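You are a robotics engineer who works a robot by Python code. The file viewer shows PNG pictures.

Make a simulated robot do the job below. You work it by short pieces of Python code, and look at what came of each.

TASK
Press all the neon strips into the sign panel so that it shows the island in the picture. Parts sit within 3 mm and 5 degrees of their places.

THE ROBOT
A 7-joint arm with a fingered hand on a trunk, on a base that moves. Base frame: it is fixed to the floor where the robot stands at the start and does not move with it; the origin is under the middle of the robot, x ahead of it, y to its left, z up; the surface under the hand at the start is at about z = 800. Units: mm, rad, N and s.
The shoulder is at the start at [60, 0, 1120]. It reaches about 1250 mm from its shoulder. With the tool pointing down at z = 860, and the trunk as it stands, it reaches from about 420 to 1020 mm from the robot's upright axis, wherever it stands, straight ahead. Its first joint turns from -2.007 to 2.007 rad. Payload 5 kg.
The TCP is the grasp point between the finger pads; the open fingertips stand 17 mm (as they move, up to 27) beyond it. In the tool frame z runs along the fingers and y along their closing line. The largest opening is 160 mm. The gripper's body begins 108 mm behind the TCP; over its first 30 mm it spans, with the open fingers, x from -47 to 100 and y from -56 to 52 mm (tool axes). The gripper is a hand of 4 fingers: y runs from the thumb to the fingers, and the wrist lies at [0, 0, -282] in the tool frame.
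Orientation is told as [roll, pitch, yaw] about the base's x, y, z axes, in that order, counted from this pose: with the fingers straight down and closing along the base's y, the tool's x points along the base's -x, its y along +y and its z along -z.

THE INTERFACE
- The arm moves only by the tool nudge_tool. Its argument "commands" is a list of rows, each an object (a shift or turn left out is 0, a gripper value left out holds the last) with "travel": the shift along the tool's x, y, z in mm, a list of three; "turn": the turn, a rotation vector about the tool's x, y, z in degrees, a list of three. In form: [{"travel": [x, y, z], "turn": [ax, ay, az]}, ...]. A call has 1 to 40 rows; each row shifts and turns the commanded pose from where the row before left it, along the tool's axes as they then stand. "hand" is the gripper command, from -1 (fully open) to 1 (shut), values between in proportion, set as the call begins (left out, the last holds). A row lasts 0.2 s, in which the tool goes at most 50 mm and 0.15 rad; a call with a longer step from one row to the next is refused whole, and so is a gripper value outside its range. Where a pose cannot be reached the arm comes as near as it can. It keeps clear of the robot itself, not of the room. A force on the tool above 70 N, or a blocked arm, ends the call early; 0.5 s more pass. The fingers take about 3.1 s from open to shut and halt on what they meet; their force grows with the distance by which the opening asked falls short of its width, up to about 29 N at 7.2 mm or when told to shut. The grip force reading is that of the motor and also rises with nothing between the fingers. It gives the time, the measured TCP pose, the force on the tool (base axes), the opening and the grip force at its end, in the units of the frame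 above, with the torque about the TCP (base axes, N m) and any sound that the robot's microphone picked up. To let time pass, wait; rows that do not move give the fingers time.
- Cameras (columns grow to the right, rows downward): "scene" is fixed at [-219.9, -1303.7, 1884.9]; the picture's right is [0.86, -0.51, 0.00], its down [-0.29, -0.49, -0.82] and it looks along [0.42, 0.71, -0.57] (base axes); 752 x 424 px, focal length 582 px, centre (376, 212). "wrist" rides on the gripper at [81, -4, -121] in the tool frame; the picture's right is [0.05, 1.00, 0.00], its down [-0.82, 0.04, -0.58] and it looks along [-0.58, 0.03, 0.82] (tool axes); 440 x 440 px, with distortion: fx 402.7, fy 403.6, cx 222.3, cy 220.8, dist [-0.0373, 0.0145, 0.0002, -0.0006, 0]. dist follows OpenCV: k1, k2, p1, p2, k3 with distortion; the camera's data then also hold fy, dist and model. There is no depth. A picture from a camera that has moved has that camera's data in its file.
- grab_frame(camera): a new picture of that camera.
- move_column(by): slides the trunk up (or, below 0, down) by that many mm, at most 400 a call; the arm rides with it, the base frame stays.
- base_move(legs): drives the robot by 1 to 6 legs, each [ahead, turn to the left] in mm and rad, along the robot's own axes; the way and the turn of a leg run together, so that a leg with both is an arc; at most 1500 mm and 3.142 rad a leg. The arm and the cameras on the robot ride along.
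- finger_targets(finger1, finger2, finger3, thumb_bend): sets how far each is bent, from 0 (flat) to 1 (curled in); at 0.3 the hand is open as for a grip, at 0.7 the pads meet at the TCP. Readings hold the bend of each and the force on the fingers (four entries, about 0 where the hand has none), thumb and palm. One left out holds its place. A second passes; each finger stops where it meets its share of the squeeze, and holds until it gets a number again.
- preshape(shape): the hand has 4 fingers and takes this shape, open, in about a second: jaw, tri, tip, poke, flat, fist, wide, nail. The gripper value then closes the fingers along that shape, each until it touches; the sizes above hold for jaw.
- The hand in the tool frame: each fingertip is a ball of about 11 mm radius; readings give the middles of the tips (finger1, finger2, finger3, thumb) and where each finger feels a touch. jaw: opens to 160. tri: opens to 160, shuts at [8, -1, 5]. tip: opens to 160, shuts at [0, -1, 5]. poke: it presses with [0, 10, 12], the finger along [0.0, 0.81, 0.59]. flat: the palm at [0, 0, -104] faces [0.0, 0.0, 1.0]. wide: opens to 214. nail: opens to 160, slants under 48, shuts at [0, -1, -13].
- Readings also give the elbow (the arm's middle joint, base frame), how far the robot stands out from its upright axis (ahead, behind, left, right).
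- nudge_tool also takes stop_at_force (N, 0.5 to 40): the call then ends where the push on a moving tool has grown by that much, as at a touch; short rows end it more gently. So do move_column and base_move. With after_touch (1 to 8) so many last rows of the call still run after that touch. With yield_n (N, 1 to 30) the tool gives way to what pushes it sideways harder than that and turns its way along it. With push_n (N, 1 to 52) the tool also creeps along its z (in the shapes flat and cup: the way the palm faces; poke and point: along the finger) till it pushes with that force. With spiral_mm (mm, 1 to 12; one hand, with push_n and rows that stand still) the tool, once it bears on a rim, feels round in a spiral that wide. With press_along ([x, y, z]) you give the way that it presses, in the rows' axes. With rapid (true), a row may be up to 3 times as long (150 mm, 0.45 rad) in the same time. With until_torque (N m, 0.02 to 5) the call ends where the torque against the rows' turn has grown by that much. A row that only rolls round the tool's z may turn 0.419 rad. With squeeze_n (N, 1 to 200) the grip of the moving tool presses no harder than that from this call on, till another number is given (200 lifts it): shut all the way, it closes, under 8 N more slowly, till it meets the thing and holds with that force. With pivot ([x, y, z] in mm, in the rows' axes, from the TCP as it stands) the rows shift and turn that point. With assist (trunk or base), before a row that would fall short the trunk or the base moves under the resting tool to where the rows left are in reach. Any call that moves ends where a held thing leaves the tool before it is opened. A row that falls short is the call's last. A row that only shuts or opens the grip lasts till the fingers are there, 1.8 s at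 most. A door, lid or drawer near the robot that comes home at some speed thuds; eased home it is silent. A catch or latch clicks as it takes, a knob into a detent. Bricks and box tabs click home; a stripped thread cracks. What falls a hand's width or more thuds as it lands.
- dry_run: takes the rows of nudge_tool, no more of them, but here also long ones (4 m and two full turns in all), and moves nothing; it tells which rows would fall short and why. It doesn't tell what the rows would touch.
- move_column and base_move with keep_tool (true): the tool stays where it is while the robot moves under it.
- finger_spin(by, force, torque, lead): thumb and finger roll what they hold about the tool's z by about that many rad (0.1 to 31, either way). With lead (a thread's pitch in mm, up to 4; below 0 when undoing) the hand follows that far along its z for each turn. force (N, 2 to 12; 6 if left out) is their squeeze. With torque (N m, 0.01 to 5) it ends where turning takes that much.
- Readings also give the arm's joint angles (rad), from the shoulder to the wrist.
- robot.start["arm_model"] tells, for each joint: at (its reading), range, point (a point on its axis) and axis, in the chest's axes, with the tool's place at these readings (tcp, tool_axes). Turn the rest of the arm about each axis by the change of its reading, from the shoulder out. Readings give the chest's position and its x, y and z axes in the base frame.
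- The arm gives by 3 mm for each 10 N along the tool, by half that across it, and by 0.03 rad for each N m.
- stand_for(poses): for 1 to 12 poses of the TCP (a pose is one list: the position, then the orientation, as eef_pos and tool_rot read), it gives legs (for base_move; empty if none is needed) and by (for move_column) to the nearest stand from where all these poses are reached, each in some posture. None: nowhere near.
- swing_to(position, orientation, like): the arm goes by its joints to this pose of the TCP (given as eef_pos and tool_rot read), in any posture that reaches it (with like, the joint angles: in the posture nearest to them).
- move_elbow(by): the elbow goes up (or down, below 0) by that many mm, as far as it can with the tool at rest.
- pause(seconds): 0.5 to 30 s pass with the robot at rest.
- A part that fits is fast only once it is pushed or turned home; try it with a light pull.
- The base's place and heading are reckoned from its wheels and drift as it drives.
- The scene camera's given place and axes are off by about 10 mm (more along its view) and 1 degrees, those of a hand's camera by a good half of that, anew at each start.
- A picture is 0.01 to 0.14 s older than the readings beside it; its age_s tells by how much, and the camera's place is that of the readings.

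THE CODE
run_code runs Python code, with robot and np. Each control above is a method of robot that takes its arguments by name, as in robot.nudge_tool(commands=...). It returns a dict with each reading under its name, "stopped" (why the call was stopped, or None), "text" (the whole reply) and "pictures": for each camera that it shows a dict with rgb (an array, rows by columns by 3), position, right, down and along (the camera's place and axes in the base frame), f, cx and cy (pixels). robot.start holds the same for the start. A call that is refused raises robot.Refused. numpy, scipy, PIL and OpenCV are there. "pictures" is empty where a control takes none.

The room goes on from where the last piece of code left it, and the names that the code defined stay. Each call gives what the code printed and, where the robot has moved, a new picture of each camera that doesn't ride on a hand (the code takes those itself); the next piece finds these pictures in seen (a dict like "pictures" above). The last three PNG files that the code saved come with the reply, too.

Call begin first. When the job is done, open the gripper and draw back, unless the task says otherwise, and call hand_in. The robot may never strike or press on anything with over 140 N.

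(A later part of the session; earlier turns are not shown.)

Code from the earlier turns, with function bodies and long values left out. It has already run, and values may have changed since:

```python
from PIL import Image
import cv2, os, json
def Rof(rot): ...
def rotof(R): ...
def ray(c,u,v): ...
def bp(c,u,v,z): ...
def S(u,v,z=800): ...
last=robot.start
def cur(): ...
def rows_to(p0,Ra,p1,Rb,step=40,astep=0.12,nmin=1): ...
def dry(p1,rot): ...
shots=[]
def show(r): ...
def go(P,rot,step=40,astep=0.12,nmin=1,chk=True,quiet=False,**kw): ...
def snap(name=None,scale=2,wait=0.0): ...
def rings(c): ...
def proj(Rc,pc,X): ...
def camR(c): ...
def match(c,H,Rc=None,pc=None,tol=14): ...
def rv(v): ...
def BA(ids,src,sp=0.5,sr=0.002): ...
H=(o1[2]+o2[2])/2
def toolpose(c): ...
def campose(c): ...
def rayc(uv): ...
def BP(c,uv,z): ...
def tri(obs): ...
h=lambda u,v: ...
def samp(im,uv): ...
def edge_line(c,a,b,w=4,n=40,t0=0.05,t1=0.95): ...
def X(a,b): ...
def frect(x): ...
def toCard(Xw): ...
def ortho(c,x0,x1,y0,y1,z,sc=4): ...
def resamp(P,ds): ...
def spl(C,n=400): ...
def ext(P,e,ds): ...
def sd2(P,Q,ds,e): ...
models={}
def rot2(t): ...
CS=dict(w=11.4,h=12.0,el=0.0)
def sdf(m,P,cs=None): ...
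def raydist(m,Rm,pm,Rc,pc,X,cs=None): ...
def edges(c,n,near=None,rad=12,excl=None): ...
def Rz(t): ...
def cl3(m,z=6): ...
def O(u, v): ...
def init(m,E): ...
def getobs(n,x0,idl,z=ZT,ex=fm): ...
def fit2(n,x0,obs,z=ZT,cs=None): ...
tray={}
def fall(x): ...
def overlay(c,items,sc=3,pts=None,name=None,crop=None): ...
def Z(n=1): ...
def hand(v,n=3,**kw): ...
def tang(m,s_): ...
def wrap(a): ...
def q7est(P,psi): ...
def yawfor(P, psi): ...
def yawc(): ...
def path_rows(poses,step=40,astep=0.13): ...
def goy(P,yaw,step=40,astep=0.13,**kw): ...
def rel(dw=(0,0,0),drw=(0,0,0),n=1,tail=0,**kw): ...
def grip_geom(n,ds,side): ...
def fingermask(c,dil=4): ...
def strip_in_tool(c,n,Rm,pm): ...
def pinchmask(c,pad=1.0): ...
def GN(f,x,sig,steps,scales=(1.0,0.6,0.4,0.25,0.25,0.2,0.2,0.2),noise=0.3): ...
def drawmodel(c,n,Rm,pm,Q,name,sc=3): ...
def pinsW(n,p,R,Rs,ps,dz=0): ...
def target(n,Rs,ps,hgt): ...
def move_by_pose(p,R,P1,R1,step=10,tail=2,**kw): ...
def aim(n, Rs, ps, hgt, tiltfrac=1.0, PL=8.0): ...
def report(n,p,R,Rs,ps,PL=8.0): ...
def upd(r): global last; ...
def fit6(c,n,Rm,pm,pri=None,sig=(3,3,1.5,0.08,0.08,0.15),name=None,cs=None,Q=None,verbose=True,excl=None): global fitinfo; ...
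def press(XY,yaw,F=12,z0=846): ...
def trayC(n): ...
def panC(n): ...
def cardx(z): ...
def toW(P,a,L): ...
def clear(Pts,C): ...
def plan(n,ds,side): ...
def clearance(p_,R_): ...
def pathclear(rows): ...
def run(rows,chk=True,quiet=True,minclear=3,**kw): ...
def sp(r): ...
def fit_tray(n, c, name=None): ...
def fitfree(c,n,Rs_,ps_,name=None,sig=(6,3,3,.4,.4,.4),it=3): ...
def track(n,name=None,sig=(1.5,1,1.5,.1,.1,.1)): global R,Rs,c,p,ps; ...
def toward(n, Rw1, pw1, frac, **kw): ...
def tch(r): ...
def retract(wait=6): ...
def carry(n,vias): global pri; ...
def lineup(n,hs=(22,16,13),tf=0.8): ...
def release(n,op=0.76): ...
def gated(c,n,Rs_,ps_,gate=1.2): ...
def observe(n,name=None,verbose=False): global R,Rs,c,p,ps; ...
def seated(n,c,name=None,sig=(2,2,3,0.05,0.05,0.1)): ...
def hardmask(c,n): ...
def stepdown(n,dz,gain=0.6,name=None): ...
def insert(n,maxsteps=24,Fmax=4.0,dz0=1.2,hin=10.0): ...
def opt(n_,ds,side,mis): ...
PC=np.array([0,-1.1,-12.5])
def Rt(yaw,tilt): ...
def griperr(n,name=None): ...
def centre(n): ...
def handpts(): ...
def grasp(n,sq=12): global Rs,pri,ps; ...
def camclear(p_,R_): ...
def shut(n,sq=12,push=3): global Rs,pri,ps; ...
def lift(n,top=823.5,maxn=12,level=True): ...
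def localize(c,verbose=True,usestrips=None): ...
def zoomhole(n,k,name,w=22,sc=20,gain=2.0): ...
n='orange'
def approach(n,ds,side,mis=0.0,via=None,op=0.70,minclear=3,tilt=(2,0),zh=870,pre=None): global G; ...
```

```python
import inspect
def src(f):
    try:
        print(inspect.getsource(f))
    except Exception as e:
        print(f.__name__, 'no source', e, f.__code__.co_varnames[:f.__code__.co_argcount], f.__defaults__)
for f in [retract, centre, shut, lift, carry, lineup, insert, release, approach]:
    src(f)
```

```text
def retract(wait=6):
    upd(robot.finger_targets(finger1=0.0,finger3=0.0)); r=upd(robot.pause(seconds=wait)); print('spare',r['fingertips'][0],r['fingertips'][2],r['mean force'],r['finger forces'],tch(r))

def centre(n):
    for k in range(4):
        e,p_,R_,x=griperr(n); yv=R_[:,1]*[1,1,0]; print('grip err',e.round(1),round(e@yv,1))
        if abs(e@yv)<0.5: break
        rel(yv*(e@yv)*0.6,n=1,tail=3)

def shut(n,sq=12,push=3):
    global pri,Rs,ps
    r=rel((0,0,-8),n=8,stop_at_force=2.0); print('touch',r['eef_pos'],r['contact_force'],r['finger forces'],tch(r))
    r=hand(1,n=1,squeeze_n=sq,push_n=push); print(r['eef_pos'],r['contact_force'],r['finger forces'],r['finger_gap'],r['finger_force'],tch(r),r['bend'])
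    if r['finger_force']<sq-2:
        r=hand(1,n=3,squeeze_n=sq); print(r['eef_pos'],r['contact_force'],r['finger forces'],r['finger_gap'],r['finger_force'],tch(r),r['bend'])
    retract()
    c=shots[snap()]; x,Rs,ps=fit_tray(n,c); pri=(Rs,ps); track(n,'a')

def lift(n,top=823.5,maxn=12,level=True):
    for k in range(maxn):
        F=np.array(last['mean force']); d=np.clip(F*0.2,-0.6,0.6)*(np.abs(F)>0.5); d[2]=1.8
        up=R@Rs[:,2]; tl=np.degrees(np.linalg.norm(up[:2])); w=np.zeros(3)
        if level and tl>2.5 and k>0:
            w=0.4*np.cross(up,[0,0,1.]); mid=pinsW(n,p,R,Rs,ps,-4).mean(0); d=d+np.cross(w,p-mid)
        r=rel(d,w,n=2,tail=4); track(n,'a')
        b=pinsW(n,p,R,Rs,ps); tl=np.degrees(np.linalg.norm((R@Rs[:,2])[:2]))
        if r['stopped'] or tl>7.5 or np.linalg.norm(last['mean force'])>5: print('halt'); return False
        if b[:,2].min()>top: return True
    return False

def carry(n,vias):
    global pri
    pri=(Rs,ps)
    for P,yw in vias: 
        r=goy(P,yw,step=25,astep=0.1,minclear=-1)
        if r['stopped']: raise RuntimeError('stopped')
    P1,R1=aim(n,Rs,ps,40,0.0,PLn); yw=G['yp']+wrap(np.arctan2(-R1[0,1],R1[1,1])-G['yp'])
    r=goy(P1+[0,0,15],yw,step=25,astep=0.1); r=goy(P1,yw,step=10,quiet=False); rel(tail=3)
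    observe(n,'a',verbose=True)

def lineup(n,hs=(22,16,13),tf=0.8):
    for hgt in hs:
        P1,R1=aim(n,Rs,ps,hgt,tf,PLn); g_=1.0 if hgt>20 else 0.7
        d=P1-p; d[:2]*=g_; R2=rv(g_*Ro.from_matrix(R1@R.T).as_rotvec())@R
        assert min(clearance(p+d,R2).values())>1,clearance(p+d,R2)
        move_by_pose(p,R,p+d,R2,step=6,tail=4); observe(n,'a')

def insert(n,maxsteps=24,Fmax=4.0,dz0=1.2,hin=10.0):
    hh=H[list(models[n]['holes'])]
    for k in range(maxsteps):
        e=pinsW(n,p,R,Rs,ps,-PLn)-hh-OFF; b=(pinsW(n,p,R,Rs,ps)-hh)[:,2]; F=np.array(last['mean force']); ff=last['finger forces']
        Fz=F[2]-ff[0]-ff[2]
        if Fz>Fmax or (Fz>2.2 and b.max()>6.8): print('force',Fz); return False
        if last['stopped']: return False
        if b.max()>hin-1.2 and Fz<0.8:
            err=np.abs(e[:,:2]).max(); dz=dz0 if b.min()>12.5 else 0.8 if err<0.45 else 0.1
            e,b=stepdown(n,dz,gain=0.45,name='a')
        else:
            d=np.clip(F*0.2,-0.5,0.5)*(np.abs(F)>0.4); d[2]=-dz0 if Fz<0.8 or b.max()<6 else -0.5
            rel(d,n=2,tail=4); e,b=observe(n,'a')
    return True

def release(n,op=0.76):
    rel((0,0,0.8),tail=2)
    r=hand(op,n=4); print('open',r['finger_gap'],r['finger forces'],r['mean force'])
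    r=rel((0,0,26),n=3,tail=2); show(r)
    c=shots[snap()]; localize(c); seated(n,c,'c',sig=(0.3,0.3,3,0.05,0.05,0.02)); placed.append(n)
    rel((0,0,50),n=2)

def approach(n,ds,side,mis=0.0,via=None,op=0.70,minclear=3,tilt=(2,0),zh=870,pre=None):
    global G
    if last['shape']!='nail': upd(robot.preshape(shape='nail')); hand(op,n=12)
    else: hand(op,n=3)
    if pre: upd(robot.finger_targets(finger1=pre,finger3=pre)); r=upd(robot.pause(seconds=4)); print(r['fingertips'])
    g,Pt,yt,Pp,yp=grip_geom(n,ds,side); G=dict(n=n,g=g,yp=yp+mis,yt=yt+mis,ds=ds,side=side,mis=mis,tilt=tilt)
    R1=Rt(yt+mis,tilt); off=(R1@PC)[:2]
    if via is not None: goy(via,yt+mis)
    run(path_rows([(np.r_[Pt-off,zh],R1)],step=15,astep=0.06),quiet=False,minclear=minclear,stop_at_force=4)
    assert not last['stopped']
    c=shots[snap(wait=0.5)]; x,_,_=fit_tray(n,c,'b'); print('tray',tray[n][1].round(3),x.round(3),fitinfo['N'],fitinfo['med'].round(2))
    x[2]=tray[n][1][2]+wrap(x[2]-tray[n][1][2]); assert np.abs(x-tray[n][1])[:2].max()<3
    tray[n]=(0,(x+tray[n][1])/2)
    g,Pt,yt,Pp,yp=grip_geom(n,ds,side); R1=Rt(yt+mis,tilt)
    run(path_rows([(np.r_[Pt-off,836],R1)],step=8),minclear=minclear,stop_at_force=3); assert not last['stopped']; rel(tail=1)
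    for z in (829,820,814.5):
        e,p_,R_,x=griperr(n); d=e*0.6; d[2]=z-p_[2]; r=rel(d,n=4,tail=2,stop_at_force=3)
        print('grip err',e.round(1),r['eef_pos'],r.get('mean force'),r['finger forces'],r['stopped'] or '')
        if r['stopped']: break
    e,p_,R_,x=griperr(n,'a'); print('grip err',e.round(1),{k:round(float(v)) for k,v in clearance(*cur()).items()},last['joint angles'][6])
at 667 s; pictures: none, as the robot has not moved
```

```python
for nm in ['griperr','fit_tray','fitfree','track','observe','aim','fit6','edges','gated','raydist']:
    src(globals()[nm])
c=shots[snap('w')]
print(models['orange']['L'],models['orange']['pins'],models['orange']['o'],H[[6,5]])
```

```text
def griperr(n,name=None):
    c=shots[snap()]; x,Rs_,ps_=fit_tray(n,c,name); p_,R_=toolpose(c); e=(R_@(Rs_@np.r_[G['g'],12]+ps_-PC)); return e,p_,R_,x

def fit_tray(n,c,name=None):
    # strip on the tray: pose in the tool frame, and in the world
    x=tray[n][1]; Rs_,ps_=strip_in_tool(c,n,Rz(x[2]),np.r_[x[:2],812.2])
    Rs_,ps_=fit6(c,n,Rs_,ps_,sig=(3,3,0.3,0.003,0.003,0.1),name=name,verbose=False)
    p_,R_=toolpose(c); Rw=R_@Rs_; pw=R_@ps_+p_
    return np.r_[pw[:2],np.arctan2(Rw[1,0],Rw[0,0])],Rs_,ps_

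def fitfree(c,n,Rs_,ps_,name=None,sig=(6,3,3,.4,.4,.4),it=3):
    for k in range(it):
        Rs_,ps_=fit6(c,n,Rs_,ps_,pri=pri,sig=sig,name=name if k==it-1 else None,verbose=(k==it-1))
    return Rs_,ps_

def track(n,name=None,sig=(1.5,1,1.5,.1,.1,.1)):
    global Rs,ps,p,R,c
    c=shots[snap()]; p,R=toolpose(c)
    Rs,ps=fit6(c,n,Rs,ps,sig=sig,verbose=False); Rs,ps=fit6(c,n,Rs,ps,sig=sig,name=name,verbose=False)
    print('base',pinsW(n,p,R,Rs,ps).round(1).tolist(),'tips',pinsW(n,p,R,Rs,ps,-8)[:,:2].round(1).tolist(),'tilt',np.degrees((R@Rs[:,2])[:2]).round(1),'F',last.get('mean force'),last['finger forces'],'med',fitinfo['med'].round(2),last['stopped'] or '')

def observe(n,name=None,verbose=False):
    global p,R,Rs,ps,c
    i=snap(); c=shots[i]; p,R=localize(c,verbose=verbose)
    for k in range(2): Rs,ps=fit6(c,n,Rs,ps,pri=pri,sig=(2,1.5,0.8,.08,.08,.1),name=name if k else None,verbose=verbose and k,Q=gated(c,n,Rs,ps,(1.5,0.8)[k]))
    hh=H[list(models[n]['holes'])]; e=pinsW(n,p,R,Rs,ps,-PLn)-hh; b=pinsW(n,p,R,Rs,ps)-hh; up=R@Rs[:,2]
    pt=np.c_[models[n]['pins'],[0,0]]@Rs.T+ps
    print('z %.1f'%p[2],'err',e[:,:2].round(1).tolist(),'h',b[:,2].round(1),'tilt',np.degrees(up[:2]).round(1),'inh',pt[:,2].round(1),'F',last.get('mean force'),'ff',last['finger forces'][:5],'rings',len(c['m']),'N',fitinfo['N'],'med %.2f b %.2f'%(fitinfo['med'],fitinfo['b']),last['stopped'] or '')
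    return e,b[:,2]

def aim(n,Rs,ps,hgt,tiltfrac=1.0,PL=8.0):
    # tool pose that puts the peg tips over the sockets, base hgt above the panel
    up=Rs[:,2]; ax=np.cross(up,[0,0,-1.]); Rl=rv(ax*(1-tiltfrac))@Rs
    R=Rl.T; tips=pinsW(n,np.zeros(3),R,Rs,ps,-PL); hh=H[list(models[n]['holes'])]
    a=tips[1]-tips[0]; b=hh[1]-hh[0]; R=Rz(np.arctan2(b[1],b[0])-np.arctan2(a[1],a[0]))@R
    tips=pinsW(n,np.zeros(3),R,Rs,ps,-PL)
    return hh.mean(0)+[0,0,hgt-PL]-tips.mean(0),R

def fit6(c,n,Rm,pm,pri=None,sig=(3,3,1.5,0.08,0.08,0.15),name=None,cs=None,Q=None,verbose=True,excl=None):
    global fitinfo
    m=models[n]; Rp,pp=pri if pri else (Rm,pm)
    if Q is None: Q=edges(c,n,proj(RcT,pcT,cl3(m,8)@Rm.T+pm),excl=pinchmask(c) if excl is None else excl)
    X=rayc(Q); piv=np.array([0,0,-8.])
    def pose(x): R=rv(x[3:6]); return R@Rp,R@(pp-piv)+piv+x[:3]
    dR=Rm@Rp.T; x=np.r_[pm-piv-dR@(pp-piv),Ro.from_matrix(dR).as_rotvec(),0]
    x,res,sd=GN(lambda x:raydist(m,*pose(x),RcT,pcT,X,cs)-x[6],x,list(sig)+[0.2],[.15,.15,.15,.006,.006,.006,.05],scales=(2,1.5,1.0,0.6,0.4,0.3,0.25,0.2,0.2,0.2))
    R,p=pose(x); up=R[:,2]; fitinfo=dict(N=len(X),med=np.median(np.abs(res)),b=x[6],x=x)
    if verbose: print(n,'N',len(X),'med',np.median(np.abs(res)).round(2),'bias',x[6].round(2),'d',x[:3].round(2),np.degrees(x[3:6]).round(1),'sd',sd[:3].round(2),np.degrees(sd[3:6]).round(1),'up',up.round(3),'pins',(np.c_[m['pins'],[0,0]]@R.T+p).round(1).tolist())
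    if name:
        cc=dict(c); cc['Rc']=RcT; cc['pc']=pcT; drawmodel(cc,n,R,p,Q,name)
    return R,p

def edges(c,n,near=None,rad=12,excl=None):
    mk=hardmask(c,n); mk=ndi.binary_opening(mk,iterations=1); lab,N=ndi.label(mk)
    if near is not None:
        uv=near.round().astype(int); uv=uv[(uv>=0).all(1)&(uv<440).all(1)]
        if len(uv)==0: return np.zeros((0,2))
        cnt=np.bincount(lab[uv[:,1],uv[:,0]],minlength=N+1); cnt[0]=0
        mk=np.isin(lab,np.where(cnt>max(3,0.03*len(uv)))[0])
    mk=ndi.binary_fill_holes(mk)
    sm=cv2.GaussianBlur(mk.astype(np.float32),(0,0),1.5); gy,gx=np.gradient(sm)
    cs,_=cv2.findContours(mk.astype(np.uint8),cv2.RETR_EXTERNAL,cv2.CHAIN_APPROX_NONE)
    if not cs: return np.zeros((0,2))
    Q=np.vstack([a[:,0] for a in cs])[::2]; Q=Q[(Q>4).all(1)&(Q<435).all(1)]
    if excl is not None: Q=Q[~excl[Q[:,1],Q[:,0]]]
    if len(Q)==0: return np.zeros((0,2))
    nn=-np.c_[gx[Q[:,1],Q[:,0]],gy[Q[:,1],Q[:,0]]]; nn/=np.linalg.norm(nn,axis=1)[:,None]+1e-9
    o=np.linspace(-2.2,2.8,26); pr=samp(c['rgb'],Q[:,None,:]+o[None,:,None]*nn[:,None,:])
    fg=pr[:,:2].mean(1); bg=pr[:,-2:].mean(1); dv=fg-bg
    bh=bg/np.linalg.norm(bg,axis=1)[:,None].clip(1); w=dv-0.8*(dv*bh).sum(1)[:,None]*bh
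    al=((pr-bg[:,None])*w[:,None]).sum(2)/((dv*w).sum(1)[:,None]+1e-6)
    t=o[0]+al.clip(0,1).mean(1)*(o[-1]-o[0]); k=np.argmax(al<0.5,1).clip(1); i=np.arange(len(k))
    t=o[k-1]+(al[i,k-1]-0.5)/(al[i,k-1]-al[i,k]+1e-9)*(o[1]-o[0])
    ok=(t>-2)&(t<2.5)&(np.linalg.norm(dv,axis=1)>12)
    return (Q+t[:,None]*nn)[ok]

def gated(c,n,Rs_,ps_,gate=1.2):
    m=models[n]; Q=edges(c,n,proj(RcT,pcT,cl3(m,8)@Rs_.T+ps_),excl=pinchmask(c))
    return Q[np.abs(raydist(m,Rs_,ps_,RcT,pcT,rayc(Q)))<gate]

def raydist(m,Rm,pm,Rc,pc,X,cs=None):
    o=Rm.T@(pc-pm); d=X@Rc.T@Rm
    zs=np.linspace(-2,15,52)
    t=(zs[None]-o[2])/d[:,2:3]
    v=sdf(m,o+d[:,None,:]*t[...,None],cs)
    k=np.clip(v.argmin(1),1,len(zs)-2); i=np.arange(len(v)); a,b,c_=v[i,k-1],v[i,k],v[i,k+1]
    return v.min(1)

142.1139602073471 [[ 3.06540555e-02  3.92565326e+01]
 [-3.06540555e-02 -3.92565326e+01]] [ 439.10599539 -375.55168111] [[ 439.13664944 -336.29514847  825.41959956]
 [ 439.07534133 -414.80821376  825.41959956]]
at 667 s; pictures: w.png
```

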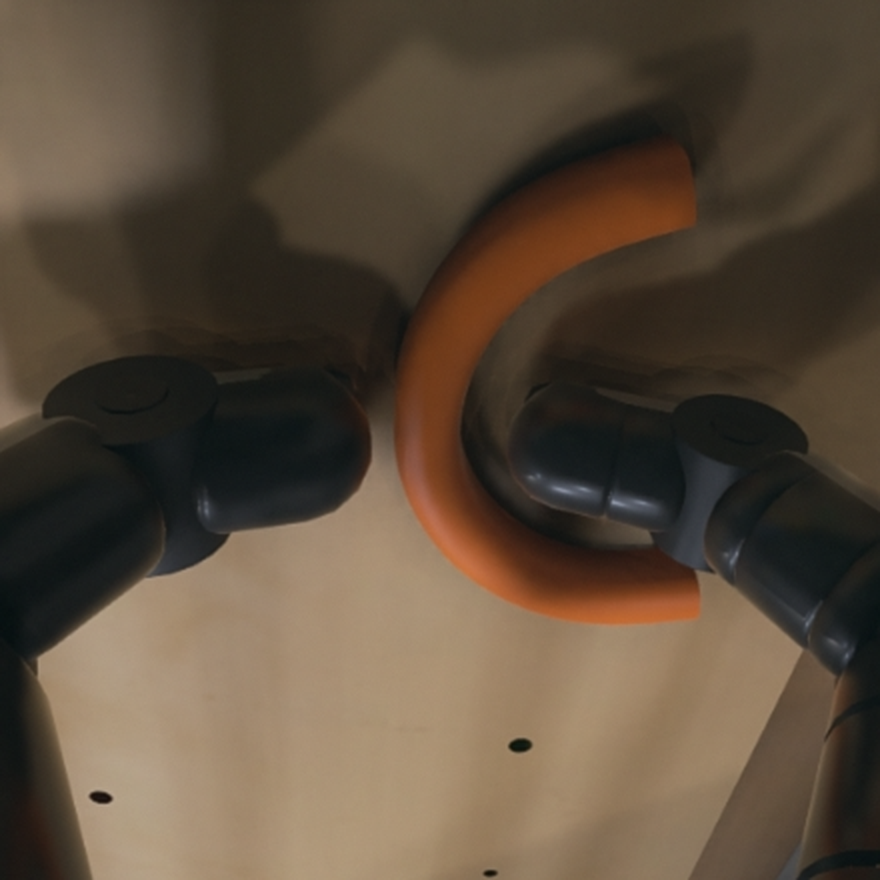

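```python
n='orange'
x,Rs_,ps_=fit_tray(n,c,'a'); print(x,tray[n][1],fitinfo)
m=models[n]; print(m.keys()); print(m['C'][[0,1,2,-3,-2,-1]], len(m['C']))
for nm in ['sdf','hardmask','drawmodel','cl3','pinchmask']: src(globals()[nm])
print(G)
```

```text
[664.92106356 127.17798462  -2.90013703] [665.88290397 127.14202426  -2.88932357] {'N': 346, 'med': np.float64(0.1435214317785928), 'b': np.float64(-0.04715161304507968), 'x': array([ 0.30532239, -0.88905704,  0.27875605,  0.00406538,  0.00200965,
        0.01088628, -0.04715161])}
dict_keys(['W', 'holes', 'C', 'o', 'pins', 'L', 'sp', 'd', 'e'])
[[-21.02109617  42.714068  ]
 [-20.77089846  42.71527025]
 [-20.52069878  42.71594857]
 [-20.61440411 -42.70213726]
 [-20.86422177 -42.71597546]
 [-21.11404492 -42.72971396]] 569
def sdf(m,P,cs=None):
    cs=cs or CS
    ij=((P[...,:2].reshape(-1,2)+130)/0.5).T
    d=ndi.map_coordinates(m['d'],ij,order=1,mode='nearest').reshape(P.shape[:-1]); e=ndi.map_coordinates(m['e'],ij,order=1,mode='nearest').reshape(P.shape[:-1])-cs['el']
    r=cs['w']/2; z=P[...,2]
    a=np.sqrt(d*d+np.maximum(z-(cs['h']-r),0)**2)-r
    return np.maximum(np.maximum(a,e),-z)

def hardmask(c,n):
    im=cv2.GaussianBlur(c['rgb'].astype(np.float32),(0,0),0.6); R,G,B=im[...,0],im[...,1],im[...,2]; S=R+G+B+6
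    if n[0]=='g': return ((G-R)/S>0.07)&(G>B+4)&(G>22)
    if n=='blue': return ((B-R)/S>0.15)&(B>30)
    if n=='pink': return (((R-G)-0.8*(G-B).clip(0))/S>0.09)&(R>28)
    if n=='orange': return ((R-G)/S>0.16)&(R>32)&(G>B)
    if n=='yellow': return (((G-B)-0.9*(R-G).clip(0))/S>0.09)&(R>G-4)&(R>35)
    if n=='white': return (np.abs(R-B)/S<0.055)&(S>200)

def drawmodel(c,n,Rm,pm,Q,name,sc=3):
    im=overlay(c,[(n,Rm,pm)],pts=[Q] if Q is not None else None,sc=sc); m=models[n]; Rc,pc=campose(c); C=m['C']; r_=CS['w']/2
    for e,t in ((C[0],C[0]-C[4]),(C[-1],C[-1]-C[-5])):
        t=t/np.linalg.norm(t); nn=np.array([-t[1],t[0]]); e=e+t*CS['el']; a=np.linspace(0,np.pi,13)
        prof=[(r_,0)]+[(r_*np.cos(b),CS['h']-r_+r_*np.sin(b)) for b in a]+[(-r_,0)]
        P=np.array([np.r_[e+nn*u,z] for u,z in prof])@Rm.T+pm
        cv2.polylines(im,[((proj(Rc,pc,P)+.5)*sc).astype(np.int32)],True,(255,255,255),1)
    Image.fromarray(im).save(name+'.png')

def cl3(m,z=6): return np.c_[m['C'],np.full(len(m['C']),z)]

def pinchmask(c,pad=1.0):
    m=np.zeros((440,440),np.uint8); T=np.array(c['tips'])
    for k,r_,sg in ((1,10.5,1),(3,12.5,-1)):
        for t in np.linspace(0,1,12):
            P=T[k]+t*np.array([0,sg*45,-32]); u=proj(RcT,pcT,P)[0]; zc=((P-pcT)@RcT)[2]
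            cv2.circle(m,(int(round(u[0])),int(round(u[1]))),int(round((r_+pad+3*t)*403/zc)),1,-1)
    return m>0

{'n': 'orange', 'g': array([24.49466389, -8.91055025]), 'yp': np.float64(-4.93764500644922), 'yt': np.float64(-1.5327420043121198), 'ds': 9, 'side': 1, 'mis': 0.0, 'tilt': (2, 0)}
at 667 s; pictures: a.png
```

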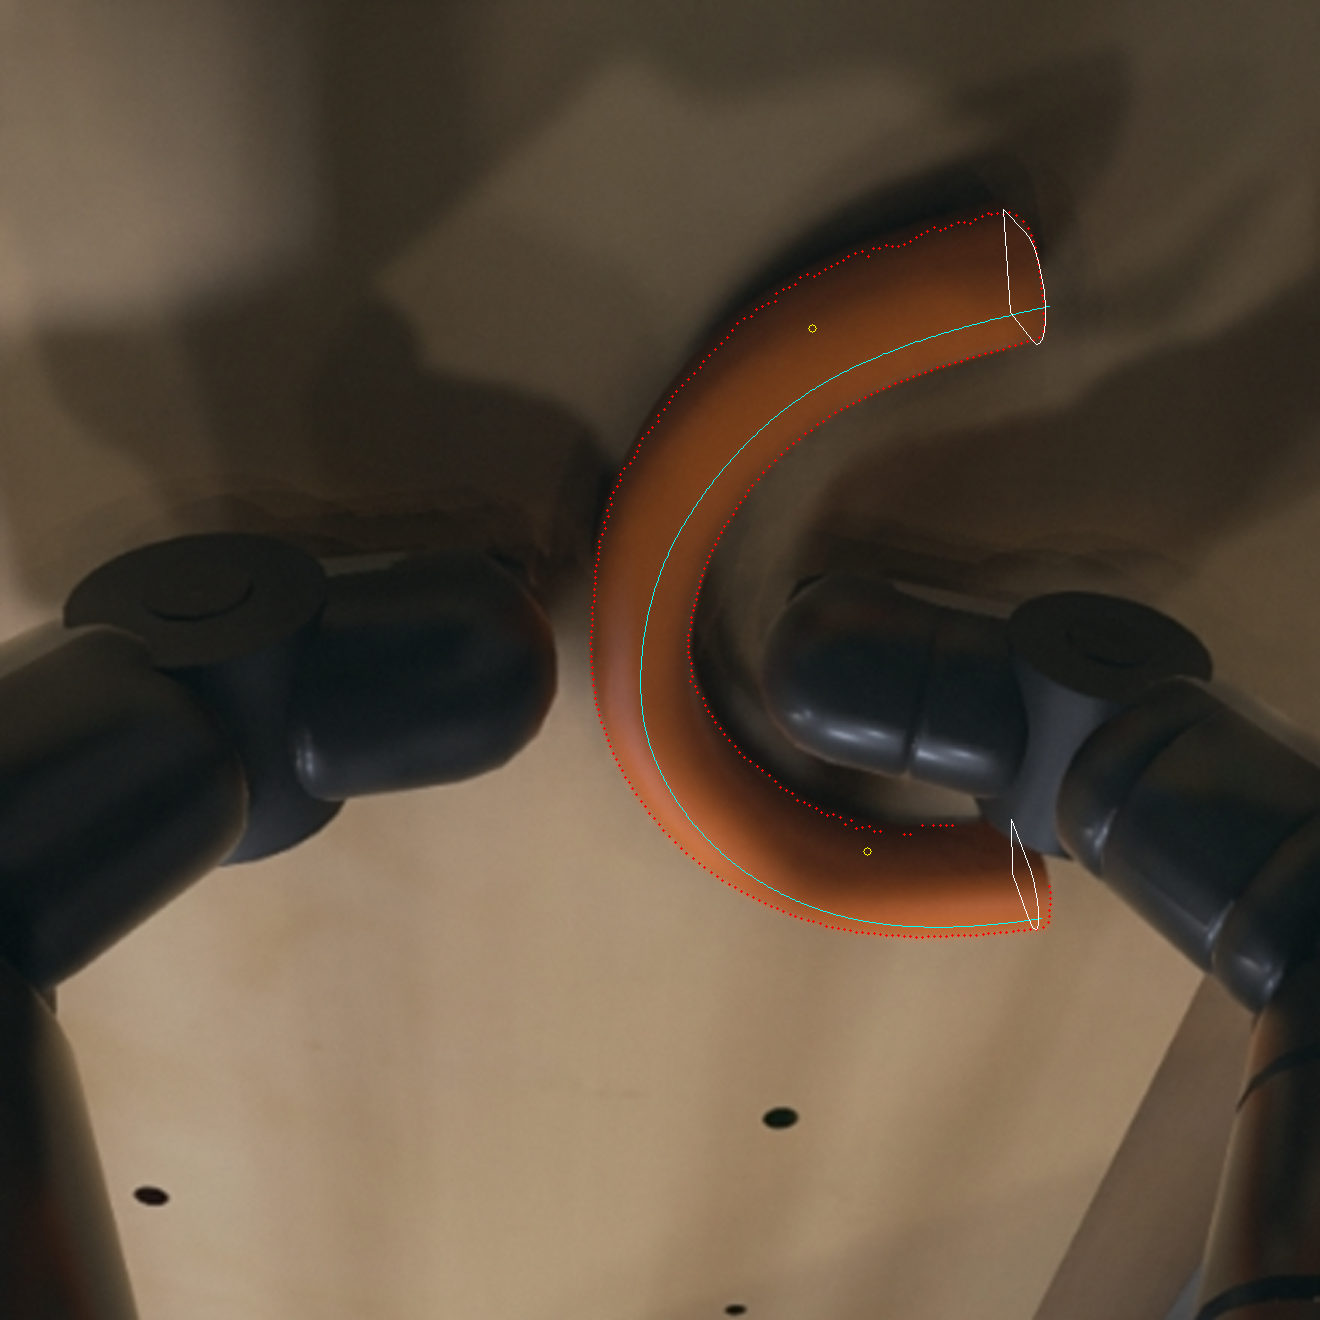

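```python
im=c['rgb'].astype(np.float32); imb=cv2.GaussianBlur(im,(0,0),0.6); R_,G_,B_=imb[...,0],imb[...,1],imb[...,2]; S_=R_+G_+B_+6
v=((R_-G_)/S_)
a=(255*(im/255)**0.5).astype(np.uint8)[40:340,170:380]
b=cv2.applyColorMap((v.clip(0,0.4)/0.4*255).astype(np.uint8),cv2.COLORMAP_JET)[40:340,170:380,::-1]
Image.fromarray(cv2.resize(np.hstack([a,b]),None,fx=3.5,fy=3.5,interpolation=cv2.INTER_CUBIC)).save('a.png')
print(c['rgb'][68:92,290]); print(CS); print(type(m['W']), np.array(m['W']).shape)
```

```text
[[32 31 25]
 [31 30 25]
 [29 28 24]
 [28 27 24]
 [26 26 23]
 [25 26 23]
 [22 25 22]
 [19 22 20]
 [18 22 20]
 [17 21 19]
 [18 21 18]
 [22 21 18]
 [27 22 18]
 [33 24 19]
 [38 25 20]
 [42 27 21]
 [45 28 21]
 [46 28 19]
 [49 30 19]
 [53 31 20]
 [56 32 21]
 [60 34 22]
 [63 35 22]
 [64 35 22]]
{'w': 11.02, 'h': 13.8, 'el': -0.34}
<class 'numpy.ndarray'> (569, 2)
at 667 s; pictures: a.png
```

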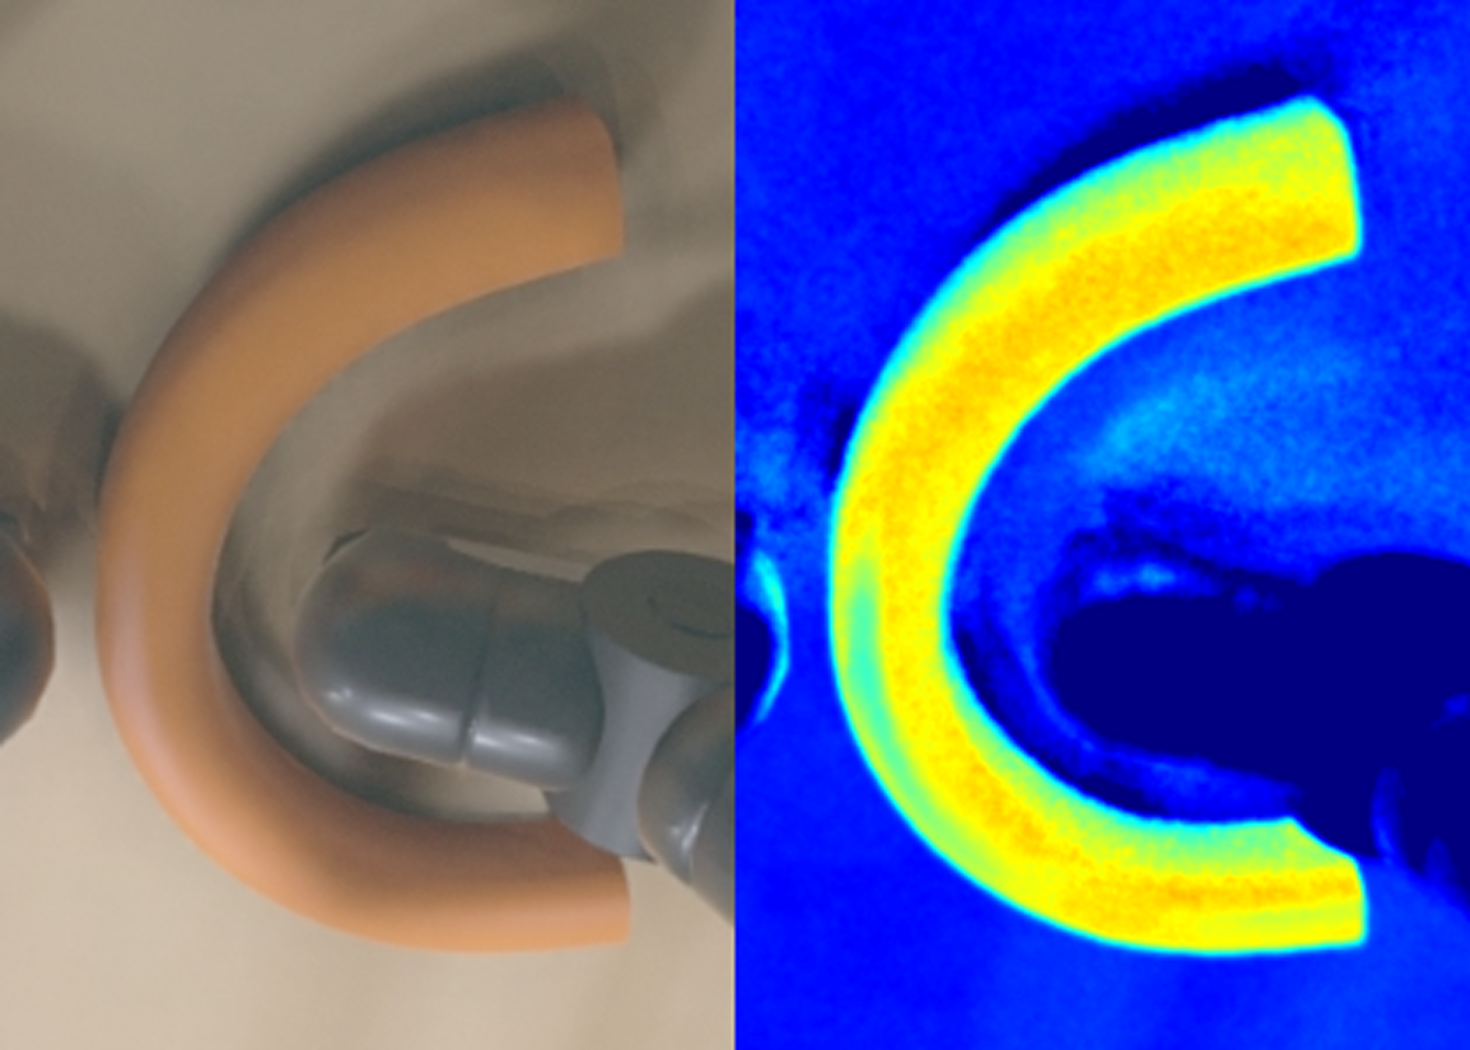

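```python
_hm0=hardmask
def hardmask(c,n):
    if n=='orange':
        im=cv2.GaussianBlur(c['rgb'].astype(np.float32),(0,0),0.6); R,G,B=im[...,0],im[...,1],im[...,2]; S=R+G+B+6
        return ((R-G)/S>0.125)&(R>20)&(G>B-1)
    return _hm0(c,n)
for i in range(len(shots)-7,len(shots)):
    cc=shots[i]; x,Rs_,ps_=fit_tray(n,cc,'a' if i==len(shots)-1 else 'b' if i==len(shots)-6 else None); print(i,cc['eef'],x.round(3),fitinfo['N'],fitinfo['med'].round(2),fitinfo['b'].round(2))
```

```text
Traceback (most recent call last):
  File "code81", line 8, in <module>
    cc=shots[i]; x,Rs_,ps_=fit_tray(n,cc,'a' if i==len(shots)-1 else 'b' if i==len(shots)-6 else None); print(i,cc['eef'],x.round(3),fitinfo['N'],fitinfo['med'].round(2),fitinfo['b'].round(2))
                           ~~~~~~~~^^^^^^^^^^^^^^^^^^^^^^^^^^^^^^^^^^^^^^^^^^^^^^^^^^^^^^^^^^^^^^^^^^^
  File "code39", line 5, in fit_tray
    Rs_,ps_=fit6(c,n,Rs_,ps_,sig=(3,3,0.3,0.003,0.003,0.1),name=name,verbose=False)
            ~~~~^^^^^^^^^^^^^^^^^^^^^^^^^^^^^^^^^^^^^^^^^^^^^^^^^^^^^^^^^^^^^^^^^^^
  File "code35", line 6, in fit6
    X=rayc(Q); piv=np.array([0,0,-8.])
  File "code12", line 12, in rayc
    x=cv2.undistortPoints(np.array(uv,float).reshape(-1,1,2),K,D).reshape(-1,2)
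      ~~~~~~~~~~~~~~~~~~~^^^^^^^^^^^^^^^^^^^^^^^^^^^^^^^^^^^^^^^^
cv2.error: OpenCV(4.12.0) /io/opencv/modules/calib3d/src/undistort.dispatch.cpp:347: error: (-215:Assertion failed) CV_IS_MAT(_src) && CV_IS_MAT(_dst) && (_src->rows == 1 || _src->cols == 1) && (_dst->rows == 1 || _dst->cols == 1) && _src->cols + _src->rows - 1 == _dst->rows + _dst->cols - 1 && (CV_MAT_TYPE(_src->type) == CV_32FC2 || CV_MAT_TYPE(_src->type) == CV_64FC2) && (CV_MAT_TYPE(_dst->type) == CV_32FC2 || CV_MAT_TYPE(_dst->type) == CV_64FC2) in function 'cvUndistortPointsInternal'
at 667 s; pictures: none, as the robot has not moved
```

```python
for i in range(len(shots)-6,len(shots)):
    cc=shots[i]
    try:
        x,Rs_,ps_=fit_tray(n,cc,'a' if i==len(shots)-1 else 'b' if i==len(shots)-6 else None); print(i,cc['eef'],x.round(3),fitinfo['N'],fitinfo['med'].round(2),fitinfo['b'].round(2))
    except Exception as e: print(i,'x')
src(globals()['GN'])
```

```text
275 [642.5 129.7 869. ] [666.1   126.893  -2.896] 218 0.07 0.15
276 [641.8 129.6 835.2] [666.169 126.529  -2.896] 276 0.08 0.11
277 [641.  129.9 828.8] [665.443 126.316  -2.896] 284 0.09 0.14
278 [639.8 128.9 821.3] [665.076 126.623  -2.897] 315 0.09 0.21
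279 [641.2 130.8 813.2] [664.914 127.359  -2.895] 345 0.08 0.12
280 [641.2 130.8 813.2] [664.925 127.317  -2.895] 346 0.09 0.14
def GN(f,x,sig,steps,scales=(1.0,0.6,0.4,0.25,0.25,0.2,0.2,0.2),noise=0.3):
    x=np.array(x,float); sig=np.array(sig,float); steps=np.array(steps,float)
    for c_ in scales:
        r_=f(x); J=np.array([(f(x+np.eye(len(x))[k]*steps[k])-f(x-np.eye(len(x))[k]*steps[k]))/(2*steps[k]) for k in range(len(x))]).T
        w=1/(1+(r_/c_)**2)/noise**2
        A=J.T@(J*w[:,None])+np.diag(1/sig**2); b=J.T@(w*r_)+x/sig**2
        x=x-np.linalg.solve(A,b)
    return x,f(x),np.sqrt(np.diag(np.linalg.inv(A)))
at 667 s; pictures: b.png, a.png
```

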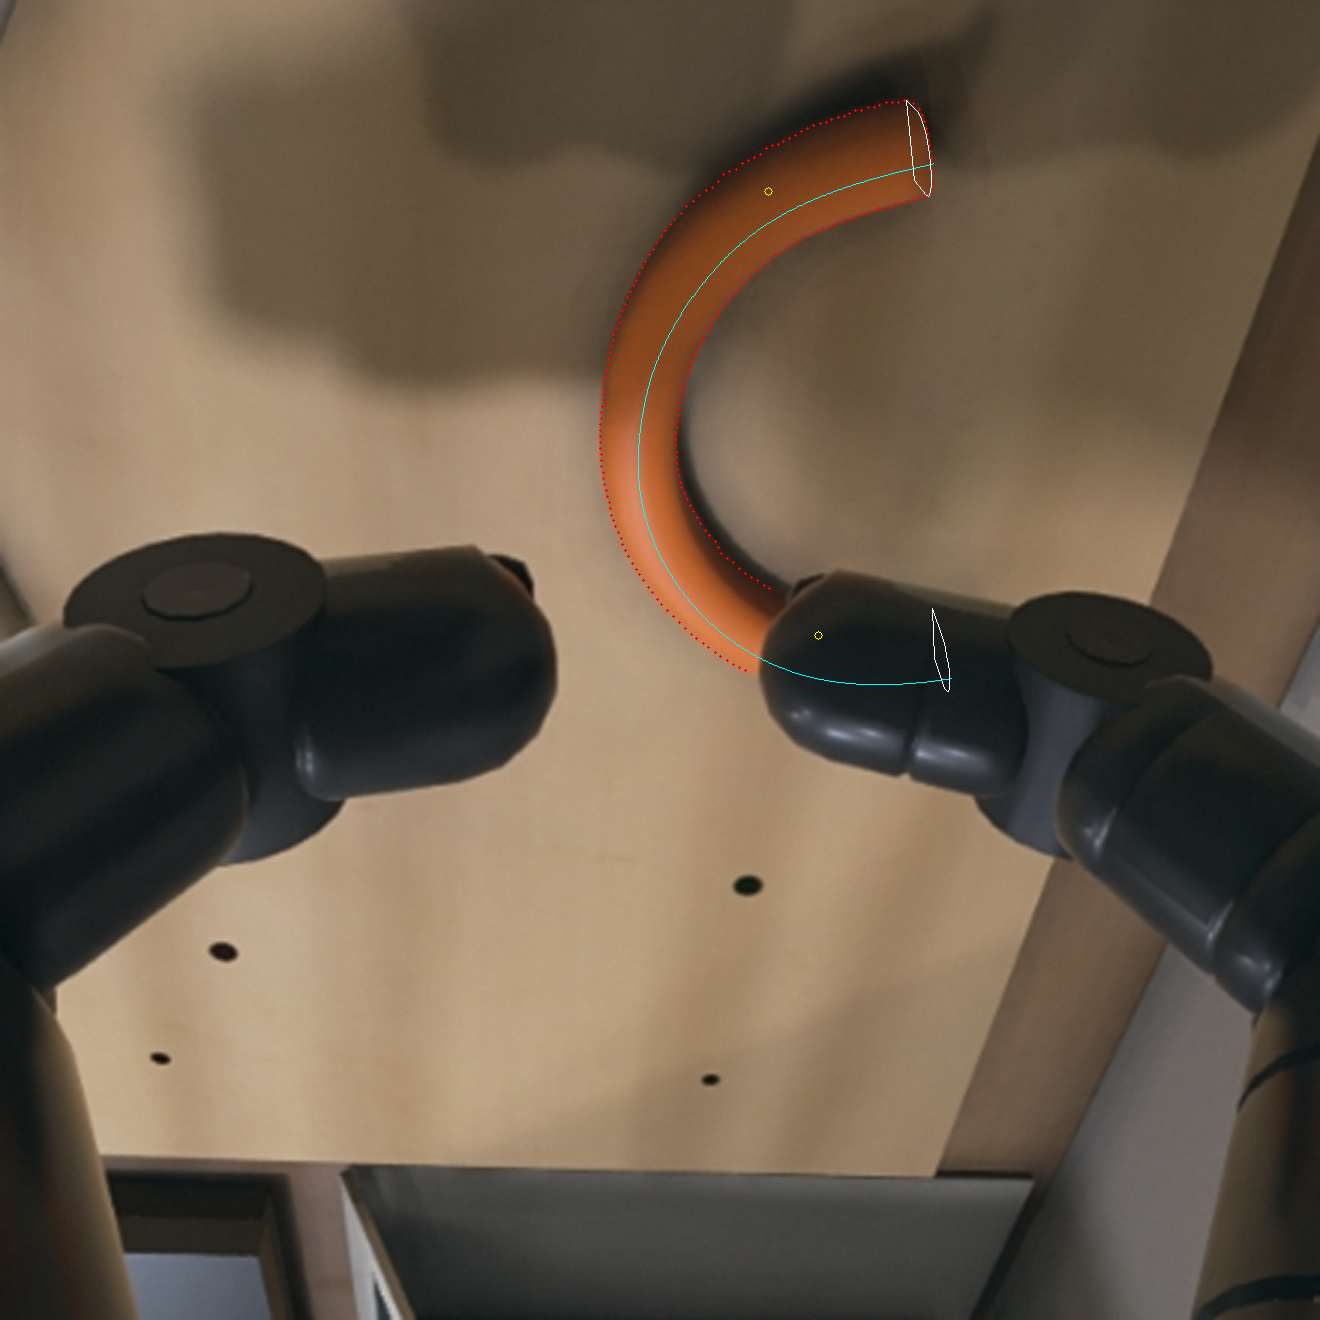

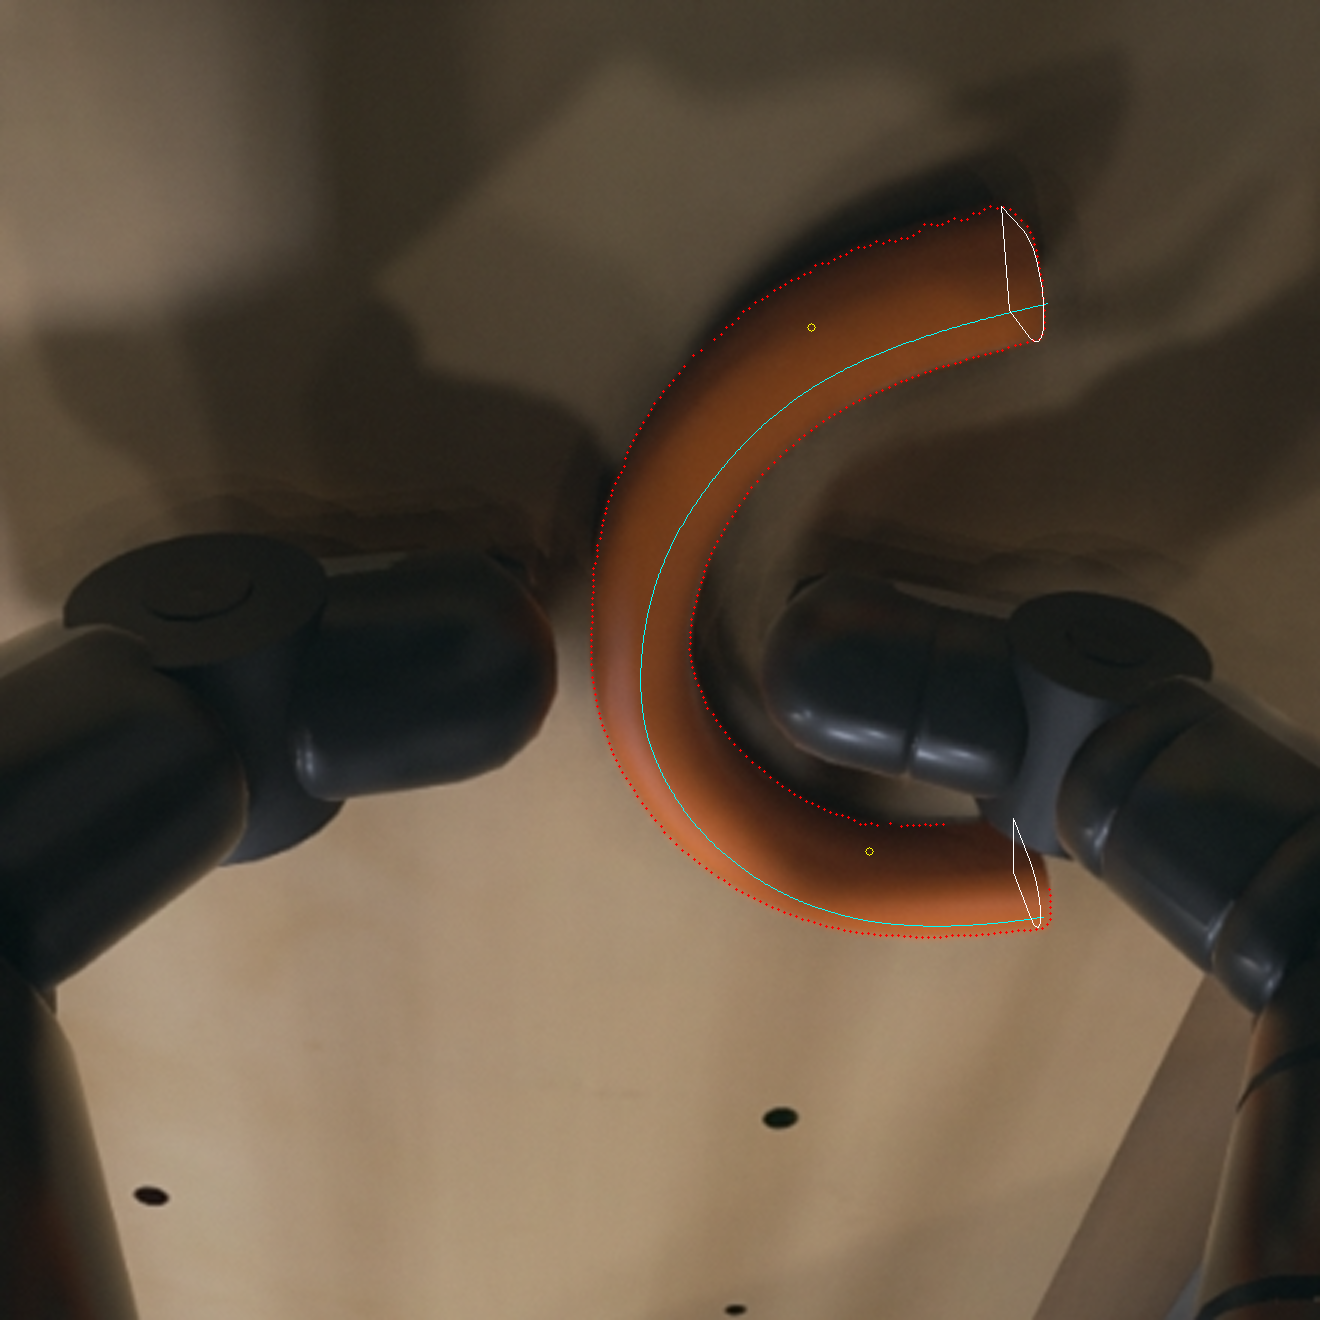

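```python
models['orange']['e']=models['orange']['e']-0.7
x,Rs_,ps_=fit_tray(n,shots[-1],'b'); print(x.round(3),fitinfo['med']); tray[n]=(0,x)
RET=0.0
def retract(wait=6):
    upd(robot.finger_targets(finger1=RET,finger3=RET)); r=upd(robot.pause(seconds=wait)); print('spare',r['fingertips'][0],r['fingertips'][2],r['mean force'],r['finger forces'],tch(r))
print(last['fingertips'],last['bend'],clearance(*cur()))
RET=0.06
centre(n); i_before=len(shots)-1
shut(n); print(clearance(*cur()))
```

```text
[664.978 127.019  -2.881] 0.08740987269869072
[[29.6, 114.5, -6.8], [0.0, 21.9, -10.8], [-28.9, 115.4, -7.3], [0.0, -24.1, -13.5]] [0.1, 0.7, 0.1, 0.55] {'wall': np.float64(9.643545364946704), 'lwall': np.float64(188.04229485401726), 'card': np.float64(139.6582272518935)}
grip err [-0.8 -1.3 -1.7] -0.8
grip err [ 0.7 -1.  -1.7] 0.6
grip err [-0.3 -0.8 -3.1] -0.3
touch [640.7, 129.7, 811.8] [-0.5, 0.4, 1.0] [0.1, 0.0, 0.2, 0.0, 0.7, 0.0]  [-, -, -, [0.2, -23.9, -1.9]]
[640.7, 129.4, 809.4] [0.1, 0.3, 1.1] [0.0, 8.9, 0.0, 0.0, 8.8, 0.0] 7.5 12.4  [-, [-0.2, 4.2, -10.1], -, [0.5, -7.7, -10.0]] [0.1, 0.74, 0.11, 0.87]
spare [30.0, 114.8, -6.9] [-30.4, 118.8, -10.1] [1.25, 0.11, 2.14] [0.0, 10.0, 0.0, 0.0, 8.9, 0.1]  [-, [-0.7, 3.6, -9.2], -, [1.1, -8.2, -10.3]]
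base [[675.2, 89.8, 812.7], [653.9, 165.3, 814.2]] tips [[675.1, 89.9], [653.8, 165.5]] tilt [ 0.6 -1. ] F [1.25, 0.11, 2.14] [0.0, 10.0, 0.0, 0.0, 8.9, 0.1] med 0.06 
{'wall': np.float64(6.754135375649753), 'lwall': np.float64(189.42644769928003), 'card': np.float64(137.9877613085882)}
at 679 s; pictures: scene, b.png, a.png
```

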